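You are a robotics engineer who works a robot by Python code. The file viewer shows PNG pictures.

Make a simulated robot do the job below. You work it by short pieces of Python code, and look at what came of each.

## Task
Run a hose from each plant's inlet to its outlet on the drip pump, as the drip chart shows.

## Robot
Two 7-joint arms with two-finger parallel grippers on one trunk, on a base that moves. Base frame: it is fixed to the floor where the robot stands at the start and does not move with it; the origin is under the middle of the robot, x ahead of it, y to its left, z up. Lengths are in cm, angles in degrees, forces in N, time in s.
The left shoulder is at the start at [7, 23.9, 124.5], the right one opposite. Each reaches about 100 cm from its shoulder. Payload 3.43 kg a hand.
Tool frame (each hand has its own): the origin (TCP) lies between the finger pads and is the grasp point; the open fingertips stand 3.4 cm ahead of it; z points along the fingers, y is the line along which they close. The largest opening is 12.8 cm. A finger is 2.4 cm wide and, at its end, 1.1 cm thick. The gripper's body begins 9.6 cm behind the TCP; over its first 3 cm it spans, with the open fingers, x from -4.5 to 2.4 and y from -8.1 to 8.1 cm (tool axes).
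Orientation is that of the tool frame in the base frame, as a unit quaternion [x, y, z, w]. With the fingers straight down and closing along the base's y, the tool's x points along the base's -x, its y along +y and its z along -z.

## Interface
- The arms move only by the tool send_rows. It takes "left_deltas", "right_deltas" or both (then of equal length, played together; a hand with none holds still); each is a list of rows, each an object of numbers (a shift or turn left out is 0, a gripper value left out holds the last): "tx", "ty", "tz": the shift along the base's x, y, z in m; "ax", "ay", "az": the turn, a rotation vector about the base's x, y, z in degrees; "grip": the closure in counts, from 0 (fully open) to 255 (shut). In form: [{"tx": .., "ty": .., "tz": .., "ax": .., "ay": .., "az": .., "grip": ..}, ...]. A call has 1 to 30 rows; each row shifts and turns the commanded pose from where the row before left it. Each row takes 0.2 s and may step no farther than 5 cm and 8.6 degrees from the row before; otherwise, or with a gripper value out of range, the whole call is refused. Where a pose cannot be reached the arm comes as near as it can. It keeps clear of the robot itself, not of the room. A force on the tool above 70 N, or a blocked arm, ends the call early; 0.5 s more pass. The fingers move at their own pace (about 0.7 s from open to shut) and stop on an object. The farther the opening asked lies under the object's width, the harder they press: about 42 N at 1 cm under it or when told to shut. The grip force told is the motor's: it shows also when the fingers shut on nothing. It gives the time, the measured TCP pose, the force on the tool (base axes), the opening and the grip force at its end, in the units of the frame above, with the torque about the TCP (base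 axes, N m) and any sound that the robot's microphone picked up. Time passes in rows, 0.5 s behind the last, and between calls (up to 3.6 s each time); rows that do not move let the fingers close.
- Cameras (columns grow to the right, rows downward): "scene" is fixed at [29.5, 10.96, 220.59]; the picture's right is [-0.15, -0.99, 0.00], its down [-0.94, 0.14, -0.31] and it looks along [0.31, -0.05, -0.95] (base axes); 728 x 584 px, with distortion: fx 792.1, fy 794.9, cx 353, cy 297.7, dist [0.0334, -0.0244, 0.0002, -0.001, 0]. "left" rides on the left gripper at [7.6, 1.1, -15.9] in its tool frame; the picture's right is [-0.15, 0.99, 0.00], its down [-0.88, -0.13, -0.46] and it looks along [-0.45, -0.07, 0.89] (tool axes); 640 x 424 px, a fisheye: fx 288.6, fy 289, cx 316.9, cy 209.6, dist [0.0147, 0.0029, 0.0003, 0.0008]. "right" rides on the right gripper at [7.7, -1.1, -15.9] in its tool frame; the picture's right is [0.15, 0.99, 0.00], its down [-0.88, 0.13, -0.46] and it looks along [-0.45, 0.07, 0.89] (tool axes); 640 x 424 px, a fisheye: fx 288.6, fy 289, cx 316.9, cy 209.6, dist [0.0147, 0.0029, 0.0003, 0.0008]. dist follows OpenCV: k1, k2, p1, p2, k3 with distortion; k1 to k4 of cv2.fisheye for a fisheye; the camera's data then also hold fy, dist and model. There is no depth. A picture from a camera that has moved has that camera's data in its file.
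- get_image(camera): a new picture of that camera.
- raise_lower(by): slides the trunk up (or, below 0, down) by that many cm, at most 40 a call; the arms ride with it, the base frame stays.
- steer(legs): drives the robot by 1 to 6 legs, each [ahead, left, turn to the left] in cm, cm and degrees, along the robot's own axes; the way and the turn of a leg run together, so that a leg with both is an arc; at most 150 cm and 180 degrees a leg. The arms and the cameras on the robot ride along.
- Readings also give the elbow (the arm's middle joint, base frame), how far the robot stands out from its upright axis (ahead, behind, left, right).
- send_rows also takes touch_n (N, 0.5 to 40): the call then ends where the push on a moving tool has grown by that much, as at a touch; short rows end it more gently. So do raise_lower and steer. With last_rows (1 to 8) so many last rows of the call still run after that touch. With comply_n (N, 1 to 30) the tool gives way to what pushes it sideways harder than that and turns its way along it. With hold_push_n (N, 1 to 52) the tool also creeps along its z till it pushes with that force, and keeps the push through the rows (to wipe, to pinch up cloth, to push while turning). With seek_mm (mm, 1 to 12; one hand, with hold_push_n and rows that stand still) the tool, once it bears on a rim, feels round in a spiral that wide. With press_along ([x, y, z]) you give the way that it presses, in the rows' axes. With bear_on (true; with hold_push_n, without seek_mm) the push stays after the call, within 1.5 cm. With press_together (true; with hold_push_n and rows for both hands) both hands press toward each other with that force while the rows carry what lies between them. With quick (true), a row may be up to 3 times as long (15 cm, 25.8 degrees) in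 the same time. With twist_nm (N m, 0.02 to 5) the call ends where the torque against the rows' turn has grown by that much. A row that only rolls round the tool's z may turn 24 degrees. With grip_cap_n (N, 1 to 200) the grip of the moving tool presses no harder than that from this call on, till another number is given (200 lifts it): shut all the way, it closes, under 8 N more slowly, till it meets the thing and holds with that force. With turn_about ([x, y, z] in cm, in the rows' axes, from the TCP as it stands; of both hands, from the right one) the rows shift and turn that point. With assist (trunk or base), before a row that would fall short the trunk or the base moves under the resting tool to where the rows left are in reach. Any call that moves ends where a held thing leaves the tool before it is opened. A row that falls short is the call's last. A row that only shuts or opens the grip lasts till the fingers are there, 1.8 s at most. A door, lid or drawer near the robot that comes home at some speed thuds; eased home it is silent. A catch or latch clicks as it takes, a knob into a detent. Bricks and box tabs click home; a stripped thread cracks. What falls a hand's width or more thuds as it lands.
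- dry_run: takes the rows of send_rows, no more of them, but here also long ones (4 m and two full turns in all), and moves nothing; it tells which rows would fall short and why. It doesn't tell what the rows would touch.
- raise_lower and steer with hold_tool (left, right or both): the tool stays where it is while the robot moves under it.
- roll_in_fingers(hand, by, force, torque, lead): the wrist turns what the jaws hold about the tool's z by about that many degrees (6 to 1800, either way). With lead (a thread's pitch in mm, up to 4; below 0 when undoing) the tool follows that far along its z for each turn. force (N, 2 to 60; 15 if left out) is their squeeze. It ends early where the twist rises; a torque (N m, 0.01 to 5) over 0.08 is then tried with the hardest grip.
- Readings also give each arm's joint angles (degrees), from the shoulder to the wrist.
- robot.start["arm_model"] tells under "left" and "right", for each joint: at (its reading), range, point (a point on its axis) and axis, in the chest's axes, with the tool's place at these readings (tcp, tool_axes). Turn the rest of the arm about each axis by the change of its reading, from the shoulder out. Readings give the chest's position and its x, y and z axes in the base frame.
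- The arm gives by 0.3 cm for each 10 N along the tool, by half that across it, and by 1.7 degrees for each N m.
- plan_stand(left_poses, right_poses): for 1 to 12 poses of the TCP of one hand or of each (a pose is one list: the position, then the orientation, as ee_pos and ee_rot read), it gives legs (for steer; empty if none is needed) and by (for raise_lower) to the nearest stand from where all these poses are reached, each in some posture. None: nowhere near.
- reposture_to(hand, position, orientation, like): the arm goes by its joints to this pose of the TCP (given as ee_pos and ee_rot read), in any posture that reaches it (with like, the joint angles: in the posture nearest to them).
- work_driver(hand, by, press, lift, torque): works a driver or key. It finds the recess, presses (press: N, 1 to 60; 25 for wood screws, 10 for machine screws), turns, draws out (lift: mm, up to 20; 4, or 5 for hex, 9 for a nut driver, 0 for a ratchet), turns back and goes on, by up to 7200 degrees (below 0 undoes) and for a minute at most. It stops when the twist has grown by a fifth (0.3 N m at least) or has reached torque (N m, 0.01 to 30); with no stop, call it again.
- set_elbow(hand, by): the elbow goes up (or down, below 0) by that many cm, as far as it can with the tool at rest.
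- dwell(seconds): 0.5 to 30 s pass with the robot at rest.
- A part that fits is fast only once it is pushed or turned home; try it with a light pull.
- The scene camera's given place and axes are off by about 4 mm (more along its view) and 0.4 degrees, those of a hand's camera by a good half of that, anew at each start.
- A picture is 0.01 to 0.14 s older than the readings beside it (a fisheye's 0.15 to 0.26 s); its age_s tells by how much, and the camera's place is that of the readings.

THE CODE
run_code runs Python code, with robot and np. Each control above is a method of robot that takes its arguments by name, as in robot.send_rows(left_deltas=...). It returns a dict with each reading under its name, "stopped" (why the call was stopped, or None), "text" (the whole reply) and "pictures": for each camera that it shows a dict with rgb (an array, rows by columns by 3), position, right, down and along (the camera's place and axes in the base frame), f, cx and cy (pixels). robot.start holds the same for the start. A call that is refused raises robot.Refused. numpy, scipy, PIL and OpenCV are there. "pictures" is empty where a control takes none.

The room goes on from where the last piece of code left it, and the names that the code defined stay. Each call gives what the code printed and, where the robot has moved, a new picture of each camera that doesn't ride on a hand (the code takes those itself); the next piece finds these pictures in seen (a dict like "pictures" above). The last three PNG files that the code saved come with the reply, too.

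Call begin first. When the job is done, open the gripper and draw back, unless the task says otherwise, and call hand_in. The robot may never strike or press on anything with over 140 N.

Request:
begin()

```text
The code runs in /workdir/runs/start0.
time_s: 0.0
left_ee_pos: [65.31, 32.08, 124.51]
left_ee_rot: [-0.001, 1.0, 0.0, 0.0]
left_force: [0.2, -0.5, 0.5]
left_ft_torque: [0.0, -0.01, 0.02]
left_width: 12.81
left_grip_force: 0.0
left_joint angles: [108.3, 41.9, -82.6, 80.2, -79.4, 111.2, -138.7]
left_elbow: [39.59, 50.08, 135.72]
right_ee_pos: [40.14, -18.43, 120.63]
right_ee_rot: [0.001, 1.0, 0.0, -0.001]
right_force: [1.1, -0.4, -0.2]
right_ft_torque: [0.0, 0.0, -0.03]
right_width: 12.8
right_grip_force: 0.1
right_joint angles: [93.8, 38.4, -54.9, 131.1, -61.3, 115.0, -79.8]
right_elbow: [42.02, -48.18, 128.77]
trunk travel left (down, up): [-72.5, 21.5]
robot x, y, heading: [-0.45, -0.12, 0.1]
stands out: [71.0, 29.9, 57.9, 56.7]
chest position: [0.51, 0.14, 124.51]
chest axes: [[1.0, 0.0, -0.0042], [0.0, 1.0, -0.0003], [0.0042, 0.0003, 1.0]]
at 0 s; pictures: scene
```

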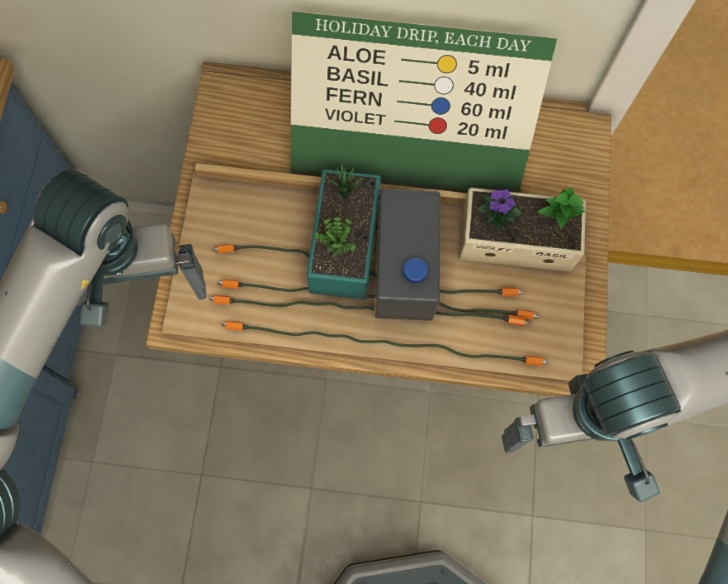

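```python
import cv2, json
from PIL import Image
print(robot.start.keys())
print(robot.start['arm_model'])
def save(p,name,scale=1,crop=None):
    im=Image.fromarray(p['rgb'])
    if crop: im=im.crop(crop)
    if scale!=1: im=im.resize((int(im.width*scale),int(im.height*scale)),Image.LANCZOS)
    im.save(name)
s=robot.start['pictures']['scene']
print({k:v for k,v in s.items() if k!='rgb'})
save(s,'s.png',3,(140,130,630,410))
for c in ['left','right']:
    r=robot.get_image(camera=c); p=r['pictures'][c]
    print({k:v for k,v in p.items() if k!='rgb'})
    save(p,c+'.png',2)
```

```text
dict_keys(['stopped', 'text', 'time_s', 'left_ee_pos', 'left_ee_rot', 'left_force', 'left_ft_torque', 'left_width', 'left_grip_force', 'left_joint angles', 'left_elbow', 'right_ee_pos', 'right_ee_rot', 'right_force', 'right_ft_torque', 'right_width', 'right_grip_force', 'right_joint angles', 'right_elbow', 'trunk travel left (down, up)', 'robot x, y, heading', 'stands out', 'chest position', 'chest axes', 'pictures', 'arm_model'])
{'left': {'at': [108.26, 41.88, -82.59, 80.23, -79.36, 111.24, -138.69], 'range': [[-66.0, 170.0], [-23.0, 147.0], [-147.0, 147.0], [2.0, 144.0], [-164.0, 164.0], [-115.0, 115.0], [-172.0, 172.0]], 'point': [[6.48, 16.29, 0.07], [6.48, 23.91, 0.07], [15.56, 32.48, 3.11], [38.65, 50.09, 11.29], [48.11, 46.03, 15.82], [64.09, 31.96, 24.23], [64.13, 31.96, 18.73]], 'axis': [[0.0, -1.0, -0.0003], [-0.3173, -0.0003, 0.9483], [-0.7061, -0.6675, -0.2365], [0.3963, -0.0958, -0.9131], [-0.6981, 0.6145, -0.3675], [0.6592, 0.7519, 0.0051], [-0.0075, -0.0001, 1.0]], 'slides': [False, False, False, False, False, False, False], 'tcp': [64.27, 31.96, 0.63], 'tool_axes': [[-1.0, -0.0012, -0.0075], [-0.0012, 1.0, 0.0001], [0.0075, 0.0001, -1.0]]}, 'right': {'at': [93.82, 38.35,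 -54.92, 131.06, -61.3, 114.97, -79.85], 'range': [[-66.0, 170.0], [-23.0, 147.0], [-147.0, 147.0], [2.0, 144.0], [-164.0, 164.0], [-115.0, 115.0], [-172.0, 172.0]], 'point': [[6.48, -16.37, 0.06], [6.48, -23.98, 0.06], [16.53, -31.96, 0.77], [41.51, -48.47, 4.41], [42.69, -39.02, 10.41], [38.97, -18.62, 20.1], [39.01, -18.61, 14.6]], 'axis': [[0.0, -1.0, -0.0003], [0.0707, 0.0003, -0.9975], [0.7822, -0.6205, 0.0553], [-0.4136, -0.4509, 0.791], [-0.1625, 0.8914, 0.4231], [-0.9844, -0.1758, -0.0077], [0.0074, 0.0025, -1.0]], 'slides': [False, False, False, False, False, False, False], 'tcp': [39.14, -18.56, -3.5], 'tool_axes': [[-1.0, 0.0005, -0.0074], [0.0004, 1.0, 0.0025], [0.0074, 0.0025, -1.0]]}}
{'position': array([ 29.5 ,  10.96, 220.59]), 'right': array([-0.1481, -0.989 ,  0.    ]), 'down': array([-0.9405,  0.1408, -0.3093]), 'along': array([ 0.3059, -0.0458, -0.951 ]), 'f': 792.1, 'cx': 353.0, 'cy': 297.7, 'fy': 794.9, 'dist': array([ 0.0334, -0.0244,  0.0002, -0.001 ,  0.    ]), 'model': 'radial', 'age_s': 0.068}
{'position': array([ 57.67,  33.14, 140.48]), 'right': array([ 1.463e-01,  9.892e-01, -4.000e-04]), 'down': array([ 0.881 , -0.1301,  0.4548]), 'along': array([ 0.4499, -0.0668, -0.8906]), 'f': 288.6, 'cx': 316.9, 'cy': 209.6, 'fy': 289.0, 'dist': array([0.0147, 0.0029, 0.0003, 0.0008]), 'model': 'fisheye', 'age_s': 0.161}
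{'position': array([ 32.47, -19.7 , 136.6 ]), 'right': array([-0.1461,  0.9893,  0.0017]), 'down': array([0.881 , 0.1294, 0.455 ]), 'along': array([ 0.4499,  0.0679, -0.8905]), 'f': 288.6, 'cx': 316.9, 'cy': 209.6, 'fy': 289.0, 'dist': array([0.0147, 0.0029, 0.0003, 0.0008]), 'model': 'fisheye', 'age_s': 0.232}
at 0 s; pictures: s.png, left.png, right.png
```

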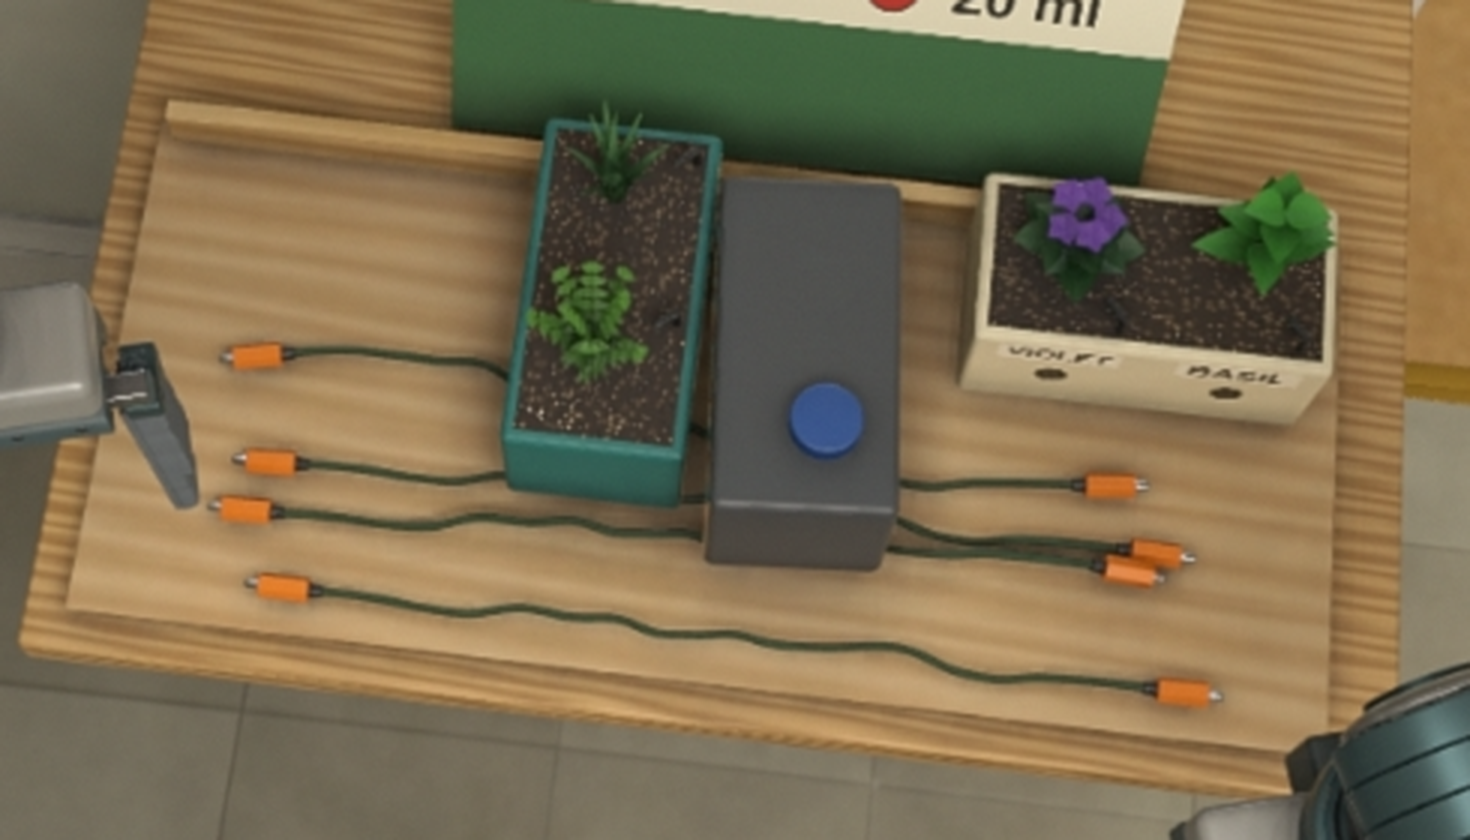

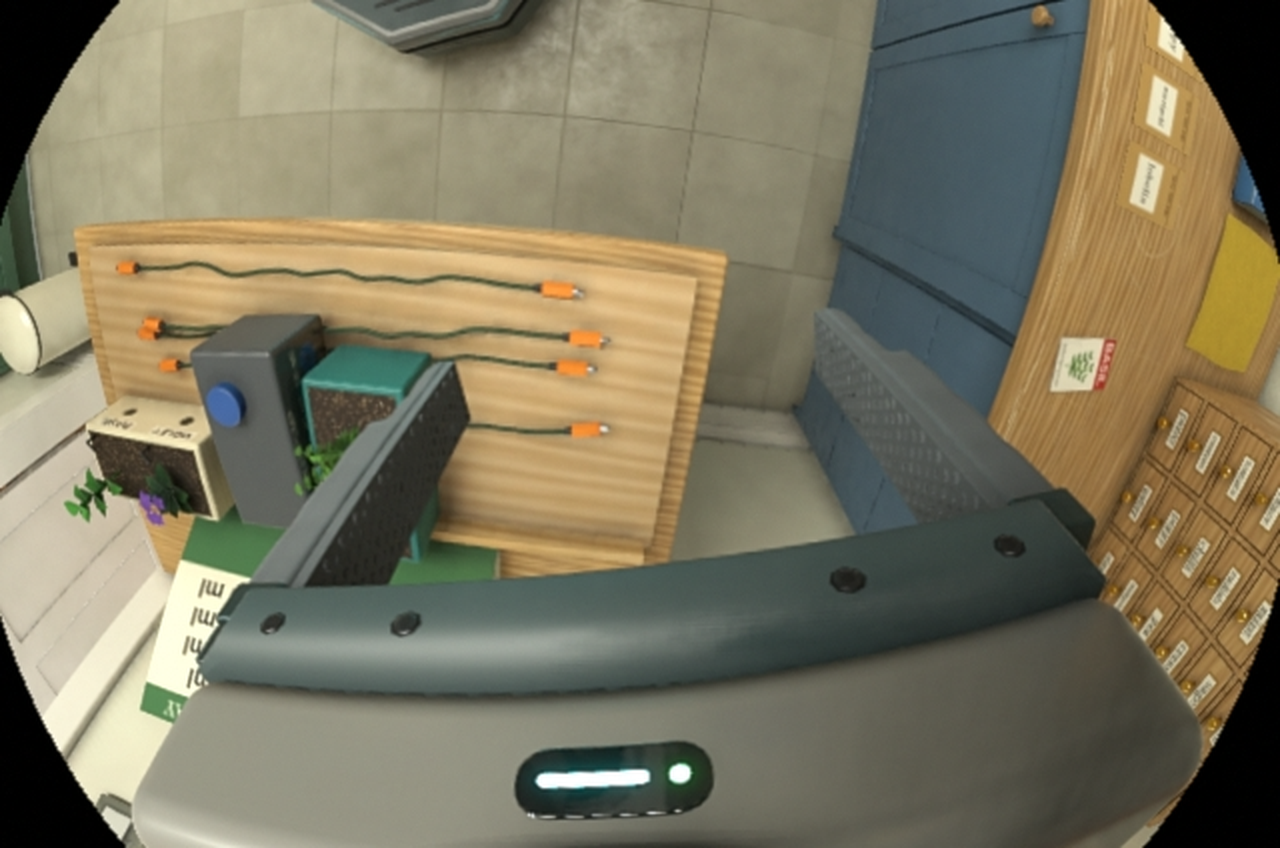

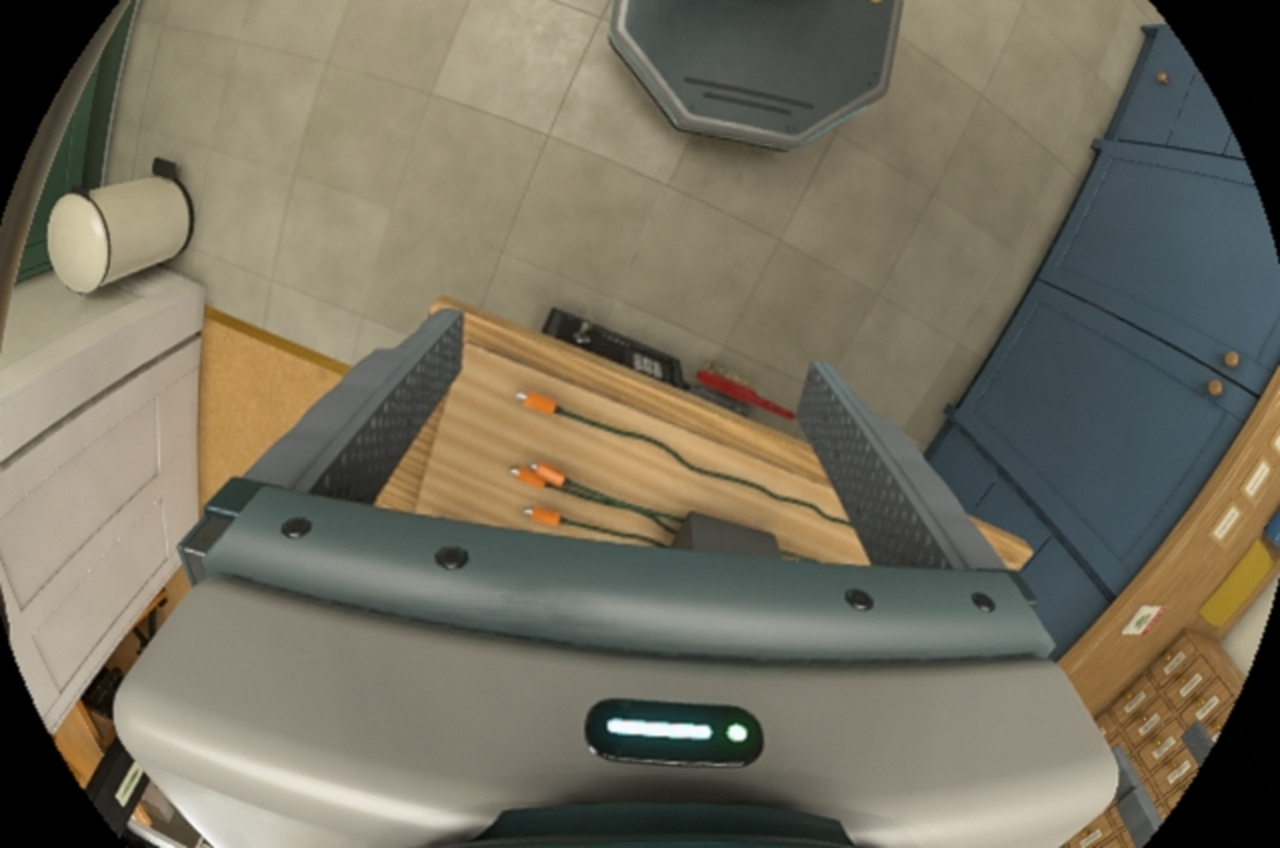

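```python
from scipy.spatial.transform import Rotation as R
def K(p): return np.array([[p['f'],0,p['cx']],[0,p.get('fy',p['f']),p['cy']],[0,0,1.]])
def Rc(p): return np.array([p['right'],p['down'],p['along']]).T
def ray(p,u,v):
    pt=np.array([[[u,v]]],float)
    if p['model']=='fisheye': n=cv2.fisheye.undistortPoints(pt,K(p),np.array(p['dist'],float))[0,0]
    else: n=cv2.undistortPoints(pt,K(p),np.array(p['dist'],float))[0,0]
    d=Rc(p)@np.array([n[0],n[1],1.]); return np.array(p['position'],float),d/np.linalg.norm(d)
def proj(p,X):
    X=np.atleast_2d(np.array(X,float)); c=(X-p['position'])@Rc(p)
    if p['model']=='fisheye':
        r=np.hypot(c[:,0],c[:,1]); th=np.arctan2(r,c[:,2]); k=p['dist']
        td=th*(1+k[0]*th**2+k[1]*th**4+k[2]*th**6+k[3]*th**8)
        s=td/np.maximum(r,1e-9)
        return np.c_[p['f']*c[:,0]*s+p['cx'],p['fy']*c[:,1]*s+p['cy']]
    return cv2.projectPoints(c,np.zeros(3),np.zeros(3),K(p),np.array(p['dist'],float))[0][:,0]
def onz(p,u,v,z):
    o,d=ray(p,u,v); return o+d*(z-o[2])/d[2]
def tri(obs):
    A=np.zeros((3,3));b=np.zeros(3);rs=[]
    for p,u,v in obs:
        o,d=ray(p,u,v);M=np.eye(3)-np.outer(d,d);A+=M;b+=M@o;rs.append((o,d))
    X=np.linalg.solve(A,b)
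    return X,[round(float(np.linalg.norm(np.cross(X-o,d))),2) for o,d in rs]
np.set_printoptions(precision=2,suppress=True)
S0=robot.start['pictures']['scene']
L0=robot.get_image(camera='left')['pictures']['left']
R0=robot.get_image(camera='right')['pictures']['right']
def sc(x,y): return (S0,140+x/3-.33,130+y/3-.33)
def l2(x,y,p=None): return (p or L0,x/2-.25,y/2-.25)
for n,a,b in [('plugL4',(283,587),(558,290)),('plugL3',(245,510),(585,339)),('plugL2',(271,461),(573,368)),('plugL1',(257,356),(586,430)),('plugR4',(1183,692),(127,267)),('cap',(826,418),(222,405)),('tablecorner',(22,650),(727,255)),('pumpFL top',(712,502),(270,350)),('pumpFL bot',(707,562),(320,316)),('teal FL top',(504,432),(392,394)),('violet',(1050,373),(186,421)),('basil',(1225,392),(129,412))]:
    print(n,tri([sc(*a),l2(*b)]))
save(L0,'l.png',5,(70,130,260,290))
```

```text
plugL4 (array([68.4 , 25.13, 93.85]), [0.04, 0.04])
plugL3 (array([72.87, 26.69, 94.5 ]), [0.1, 0.1])
plugL2 (array([75.74, 25.05, 93.62]), [0.2, 0.2])
plugL1 (array([82.09, 25.12, 93.56]), [0.3, 0.3])
plugR4 (array([ 55.48, -23.37,  91.79]), [0.18, 0.18])
cap (array([ 70.43,  -5.13, 102.58]), [0.27, 0.27])
tablecorner (array([67.37, 39.58, 93.22]), [0.25, 0.25])
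pumpFL top (array([ 67.04,   1.49, 101.42]), [0.33, 0.33])
pumpFL bot (array([66.75,  1.57, 92.35]), [0.06, 0.06])
teal FL top (array([ 72.53,  11.78, 101.68]), [0.24, 0.24])
violet (array([ 73.76, -19.09,  95.26]), [0.27, 0.27])
basil (array([ 71.18, -28.55,  95.28]), [0.27, 0.27])
at 0 s; pictures: l.png
```

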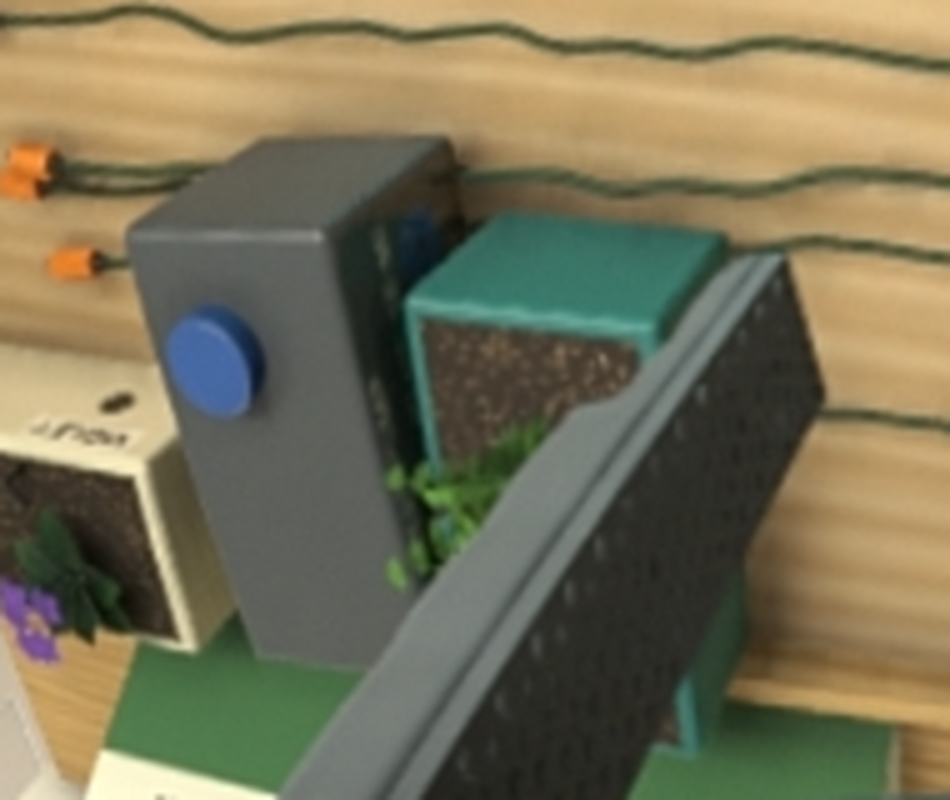

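```python
ST={}
def upd(r):
    for k,v in r.items():
        if k not in('pictures','text'): ST[k]=v
    return r
upd(robot.start)
def pos(h): return np.array(ST[h+'_ee_pos'],float)
def rot(h): return R.from_quat(ST[h+'_ee_rot'])
def show(h=None):
    for hh in ([h] if h else ['left','right']):
        print(hh,'pos',pos(hh),'z',rot(hh).as_matrix()[:,2],'x',rot(hh).as_matrix()[:,0],'F',ST[hh+'_force'],'T',ST[hh+'_ft_torque'],'w',ST[hh+'_width'],'gf',ST[hh+'_grip_force'],'\n   q',ST[hh+'_joint angles'],'elb',ST[hh+'_elbow'])
    if ST.get('stopped'): print('STOPPED',ST['stopped'])
DOWN=R.from_quat([0,1,0,0])
def ori(yaw=0,tilt=0,roll=0):
    # yaw about base z; tilt>0: fingers point forward (away from camera side); roll about forward axis
    return R.from_euler('z',yaw,degrees=True)*R.from_euler('x',roll,degrees=True)*R.from_euler('y',-tilt,degrees=True)*DOWN
def mkrows(p0,r0,p1,r1,step=3.,astep=6.,grip=None,n=None):
    d=np.array(p1,float)-p0; rv=(r1*r0.inv()).as_rotvec(degrees=True)
    if n is None: n=max(1,int(np.ceil(max(np.linalg.norm(d)/step,np.linalg.norm(rv)/astep))))
    rows=[]
    for i in range(n):
        row=dict(tx=d[0]/n/100,ty=d[1]/n/100,tz=d[2]/n/100,ax=rv[0]/n,ay=rv[1]/n,az=rv[2]/n)
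        row={k:float(v) for k,v in row.items()}
        if grip is not None: row['grip']=grip
        rows.append(row)
    return rows
def send(h,rows,**kw):
    r=None
    for i in range(0,len(rows),30):
        r=upd(robot.send_rows(**{h+'_deltas':rows[i:i+30]},**kw))
        if r['stopped']: print('stopped:',r['stopped']); break
    return r
def go(h,p=None,r=None,step=3.,astep=6.,grip=None,**kw):
    p=pos(h) if p is None else np.array(p,float); r=rot(h) if r is None else r
    out=send(h,mkrows(pos(h),rot(h),p,r,step,astep,grip),**kw)
    e=np.linalg.norm(pos(h)-p); ea=np.degrees((r*rot(h).inv()).magnitude())
    if (e>0.4 or ea>1.5) and not out['stopped']: print('go err',round(e,2),round(ea,1))
    return out
def dry(h,p,r):
    return robot.dry_run(**{h+'_deltas':mkrows(pos(h),rot(h),p,r,5,8)})['text']
def pic(c): 
    r=robot.get_image(camera=c); return r['pictures'][c]
def view(p,name,scale=2,crop=None,flip=True):
    im=Image.fromarray(p['rgb'])
    if crop: im=im.crop(crop)
    im=im.resize((int(im.width*scale),int(im.height*scale)),Image.LANCZOS)
    if flip: im=im.rotate(180)
    im.save(name)
r=upd(robot.raise_lower(by=14)); print(r['text'])
print(ori(0,30).as_matrix())
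for n,uv in [('counter edge',(1060,170)),('counter edge2',(1000,400)),('counter3',(1090,10))]:
    print(n,onz(*l2(*uv),90))
```

```text
time_s: 2.4
left_ee_pos: [65.3, 32.06, 138.52]
left_ee_rot: [-0.001, 1.0, 0.0, -0.001]
left_force: [-0.3, 0.7, 0.2]
left_ft_torque: [-0.02, -0.01, 0.02]
left_width: 12.81
left_grip_force: 0.0
left_joint angles: [108.3, 41.9, -82.6, 80.3, -79.3, 111.3, -138.6]
left_elbow: [39.16, 50.04, 149.52]
right_ee_pos: [40.31, -18.39, 134.56]
right_ee_rot: [0.001, 1.0, 0.0, -0.001]
right_force: [-0.7, -0.1, 0.3]
right_ft_torque: [0.03, -0.02, 0.01]
right_width: 12.8
right_grip_force: 0.0
right_joint angles: [93.8, 38.4, -55.0, 131.1, -61.3, 115.0, -79.8]
right_elbow: [42.06, -48.47, 142.69]
trunk travel left (down, up): [-86.5, 7.5]
robot x, y, heading: [-0.45, -0.12, 0.1]
stands out: [71.1, 29.9, 58.0, 56.7]
chest position: [0.67, 0.12, 138.46]
chest axes: [[1.0, 0.0, -0.0044], [0.0, 1.0, -0.0003], [0.0044, 0.0003, 1.0]]
[[-0.87  0.    0.5 ]
 [ 0.    1.    0.  ]
 [-0.5   0.   -0.87]]
counter edge [61.66 75.64 90.  ]
counter edge2 [86.67 69.76 90.  ]
counter3 [44.54 80.95 90.  ]
at 2 s; pictures: scene
```

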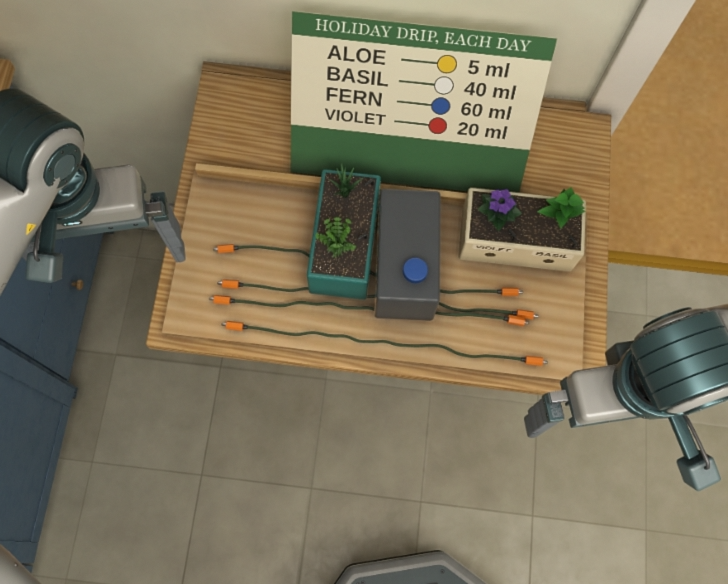

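```python
r=upd(robot.steer(legs=[[0,12,0],[0,0,-15],[14,0,0]])); print(r['text'])
L1=pic('left');R1=pic('right');view(L1,'l.png');view(R1,'r.png')
```

```text
time_s: 5.5
left_ee_pos: [85.27, 22.37, 138.37]
left_ee_rot: [0.129, 0.992, 0.0, -0.002]
left_force: [-0.2, -0.1, 0.4]
left_ft_torque: [-0.03, 0.07, 0.02]
left_width: 12.81
left_grip_force: 0.0
left_joint angles: [108.4, 42.2, -82.5, 80.9, -79.1, 111.4, -138.2]
left_elbow: [64.3, 46.61, 149.86]
right_ee_pos: [47.95, -20.08, 134.48]
right_ee_rot: [0.131, 0.991, 0.001, -0.002]
right_force: [0.6, 0.5, -0.4]
right_ft_torque: [0.01, 0.04, 0.02]
right_width: 12.8
right_grip_force: 0.1
right_joint angles: [94.1, 38.4, -54.8, 131.5, -60.8, 114.8, -79.3]
right_elbow: [41.67, -49.55, 142.84]
trunk travel left (down, up): [-86.4, 7.6]
robot x, y, heading: [13.82, 8.2, -14.9]
stands out: [71.4, 29.9, 58.2, 56.7]
chest position: [14.65, 8.0, 138.5]
chest axes: [[0.9662, -0.2576, -0.0083], [0.2576, 0.9662, -0.0006], [0.0082, -0.0016, 1.0]]
at 6 s; pictures: scene, l.png, r.png
```

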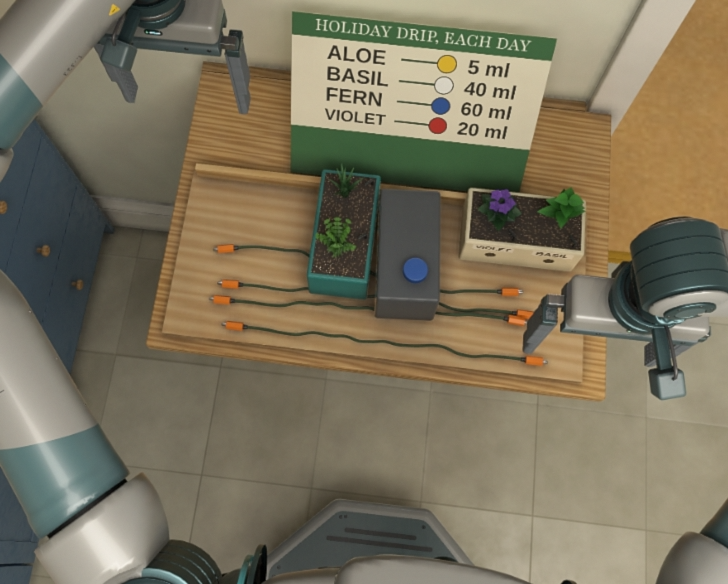

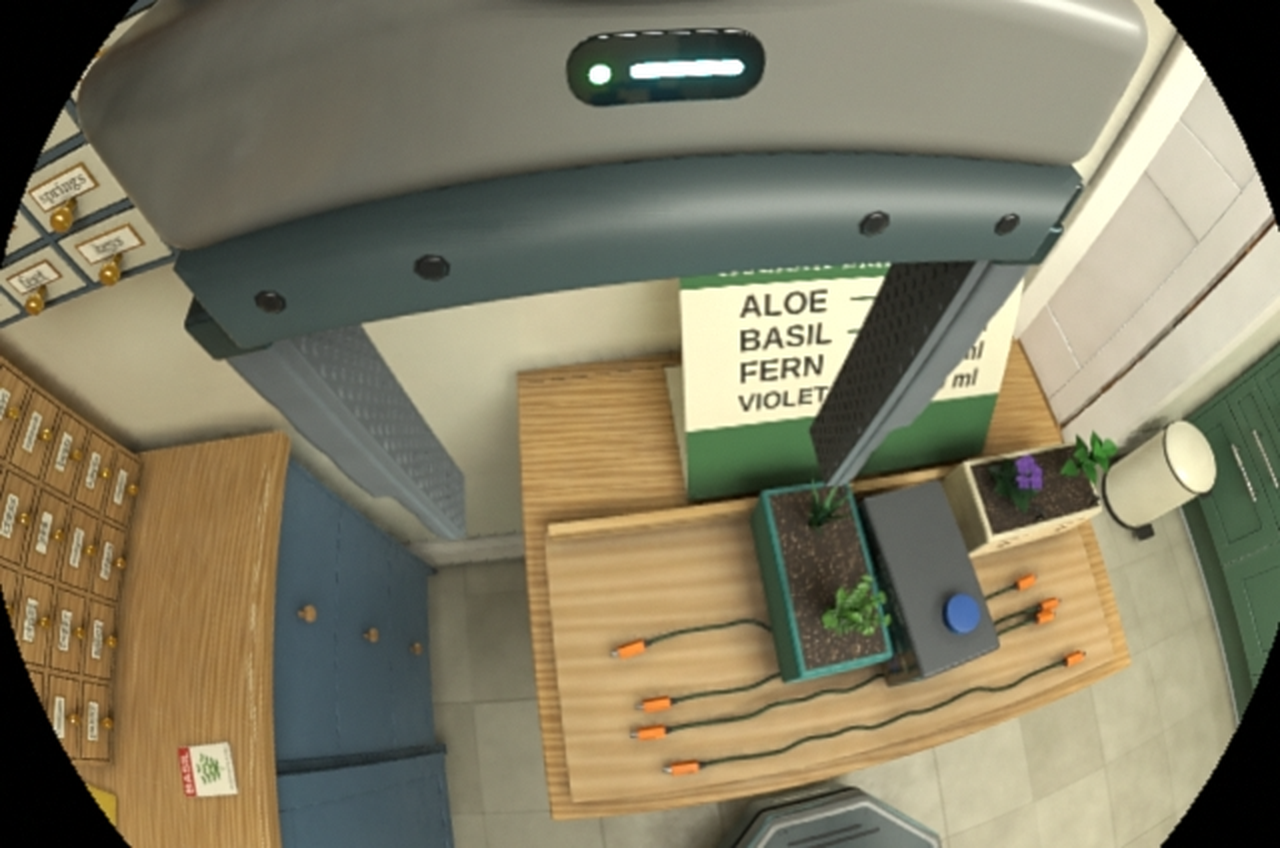

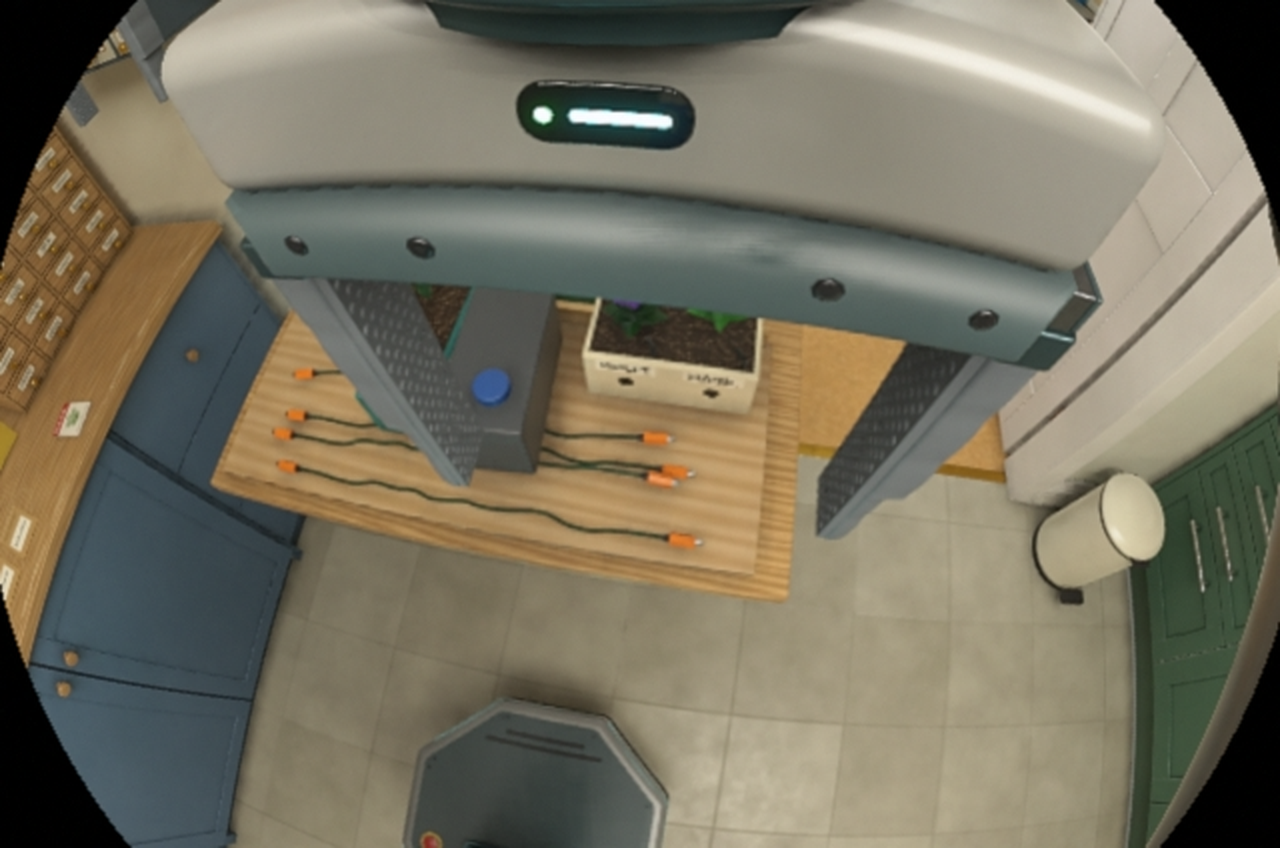

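```python
YAW=-15.0
O=np.array([13.82,8.2,0]); RT=R.from_euler('z',YAW,degrees=True)
def B(u,v=None,z=None):
    x=np.array(u if v is None else [u,v,z],float); return RT.apply(x)+O
def T(x): return RT.inv().apply(np.array(x,float)-O)
def oriT(yaw=0,tilt=0,roll=0): return ori(yaw+YAW,tilt,roll)
def showT(h):
    M=(RT.inv()*rot(h)).as_matrix()
    print(h,'T',T(pos(h)),'z',M[:,2],'x',M[:,0],'F',RT.inv().apply(ST[h+'_force']),'Tq',RT.inv().apply(ST[h+'_ft_torque']),'w',ST[h+'_width'],'gf',ST[h+'_grip_force'],'\n   q',ST[h+'_joint angles'],'elbT',T(ST[h+'_elbow']),ST.get('stopped') or '')
showT('left');showT('right')
print(dry('left',B(44,9,108),oriT(0,30)))
```

```text
left T [ 65.35  32.18 138.37] z [-0. -0. -1.] x [-1. -0.  0.] F [-0.17 -0.15  0.4 ] Tq [-0.05  0.06  0.02] w 12.81 gf 0.0 
   q [108.4, 42.2, -82.5, 80.9, -79.1, 111.4, -138.2] elbT [ 38.82  50.17 149.86] 
right T [ 40.29 -18.48 134.48] z [-0.  0. -1.] x [-1.  0.  0.] F [ 0.45  0.64 -0.4 ] Tq [-0.    0.04  0.02] w 12.8 gf 0.1 
   q [94.1, 38.4, -54.8, 131.5, -60.8, 114.8, -79.3] elbT [ 41.85 -48.57 142.84] 
left hand would fall short: row 9 (row 9: joint 4 at its end (1 is at the shoulder); short by 2.5 cm and 2.0 degrees; the last pose is in reach with the trunk moved by 5.0 cm; with assist the robot looks for a place from which the rows are in reach)
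at 6 s; pictures: scene
```

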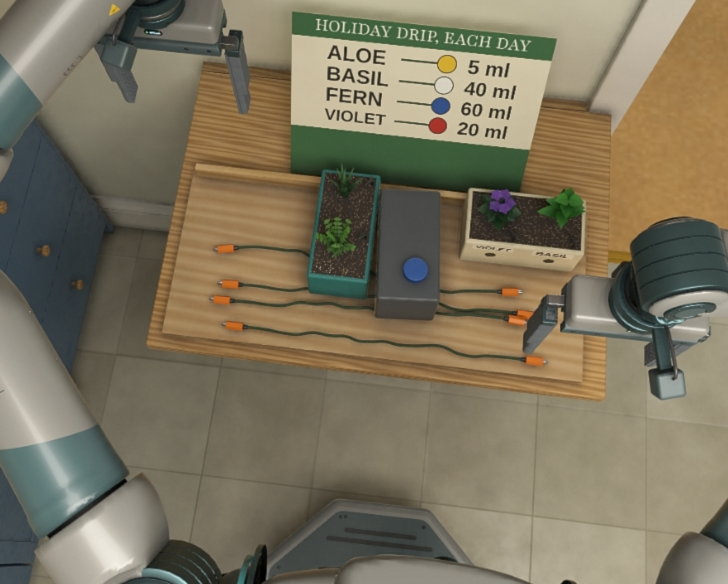

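```python
t=dry('right',B(44,8,110),oriT(0,28)); print(t)
if 'short' not in t:
    go('right',B(44,8,110),oriT(0,28)); showT('right')
    R2=pic('right'); view(R2,'r.png',2); view(R2,'r2.png',5,(200,130,450,300))
```

```text
every row is in reach
go err 0.62 0.2
right T [ 43.46   7.97 110.3 ] z [ 0.47  0.   -0.88] x [-0.88  0.   -0.47] F [ 0.25 -0.55 -0.6 ] Tq [0.05 0.01 0.03] w 12.8 gf 0.1 
   q [90.1, -0.6, -102.6, 126.6, -119.8, 97.4, -51.5] elbT [ 49.51 -20.19 137.67]
at 9 s; pictures: scene, r.png, r2.png
```

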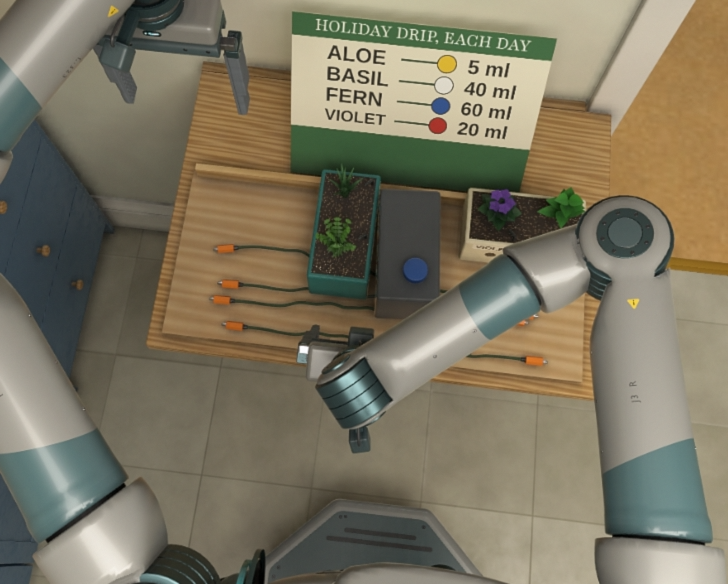

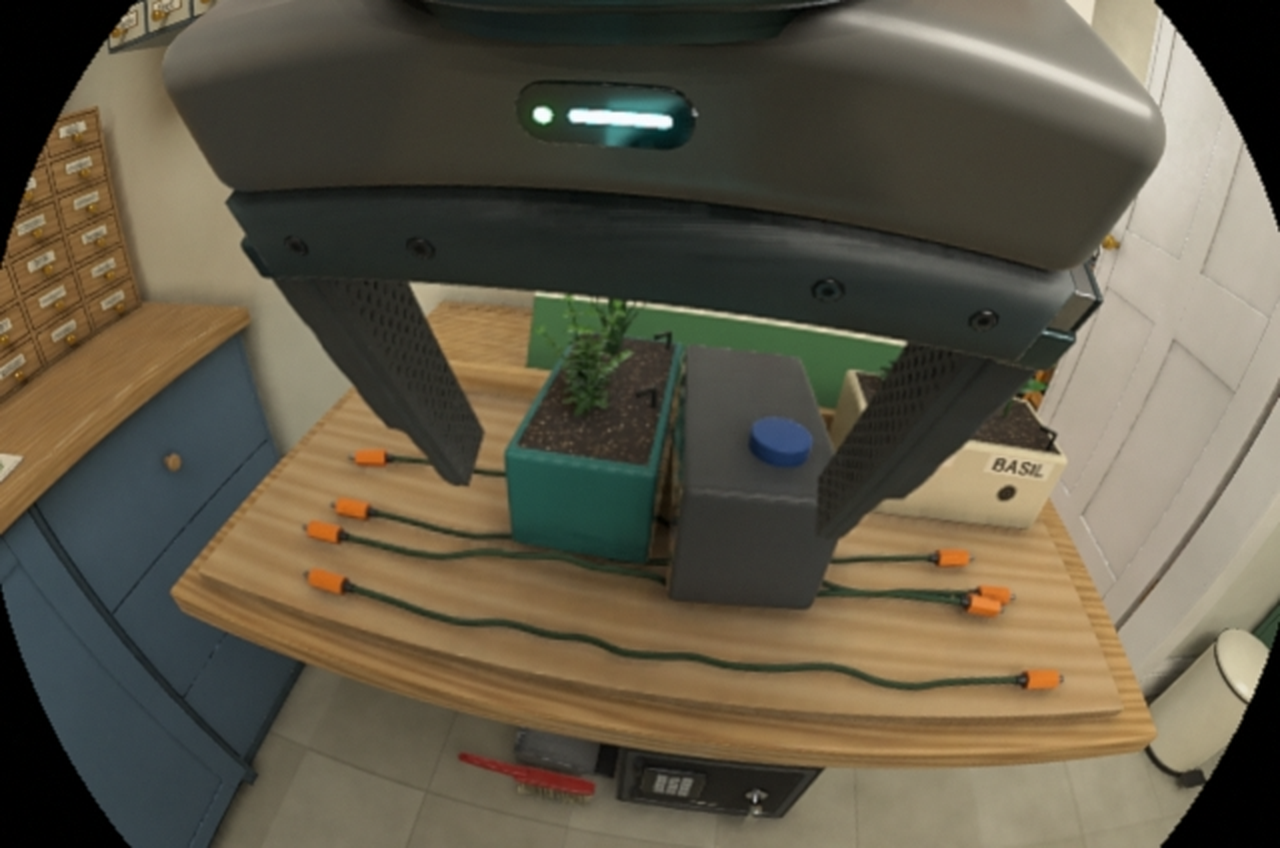

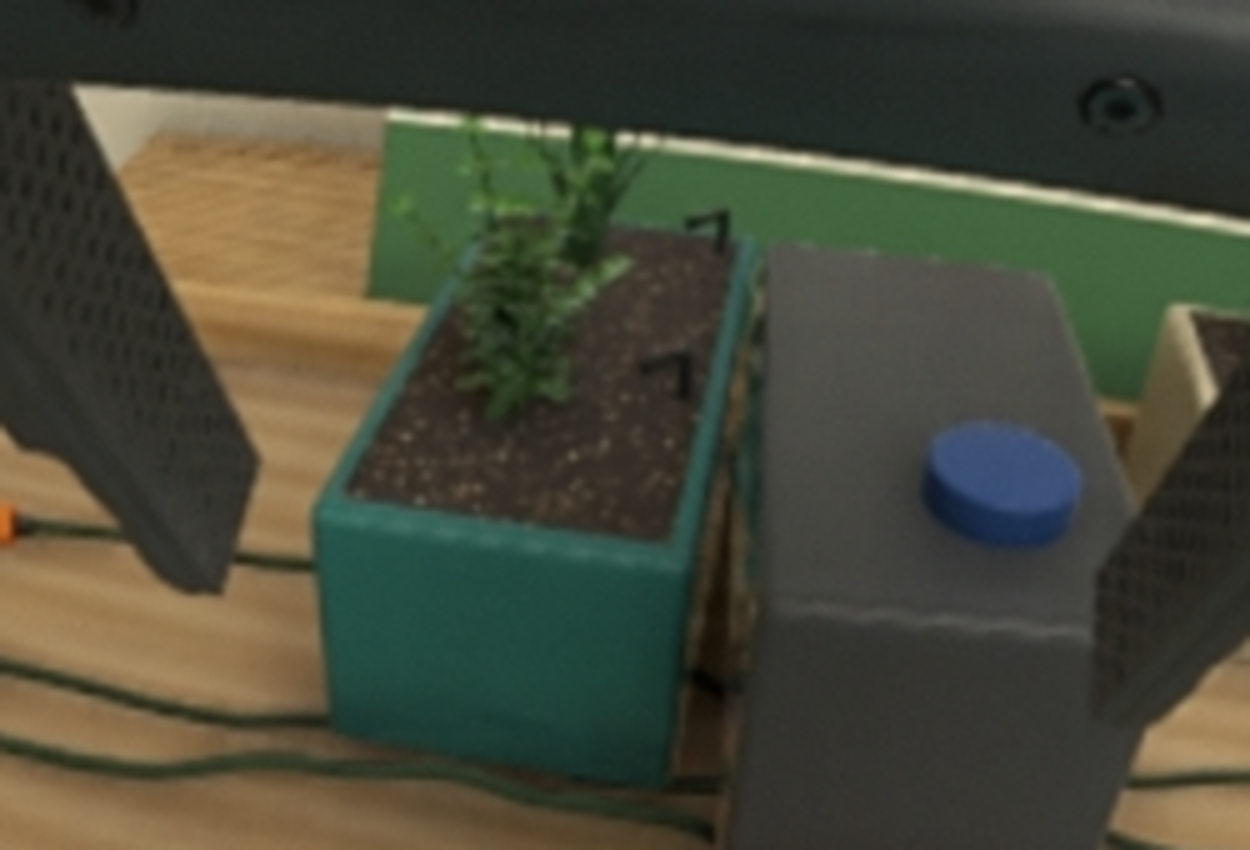

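```python
go('right',B(50,8,124),oriT(0,10))
go('right',B(63,9.5,122),oriT(0,0)); showT('right')
R3=pic('right'); view(R3,'r.png',4,(160,40,480,300))
go('right',B(56,-8,120),oriT(25,10)); showT('right')
R4=pic('right'); view(R4,'r2.png',4,(160,40,480,300))
```

```text
right T [ 63.03   9.35 122.01] z [-0. -0. -1.] x [-1.  0.  0.] F [-0.2   0.36  0.1 ] Tq [-0.02  0.   -0.01] w 12.8 gf 0.0 
   q [95.1, 1.7, -85.6, 74.4, -86.4, 95.7, -106.9] elbT [ 49.57 -21.96 142.41] 
right T [ 56.1   -7.87 119.89] z [ 0.16  0.07 -0.98] x [-0.89 -0.42 -0.18] F [-0.19 -0.05  0.4 ] Tq [ 0.01 -0.03  0.02] w 12.8 gf 0.1 
   q [92.5, 30.3, -85.2, 114.8, -94.5, 89.5, -120.5] elbT [ 45.59 -43.21 140.21]
at 15 s; pictures: scene, r.png, r2.png
```

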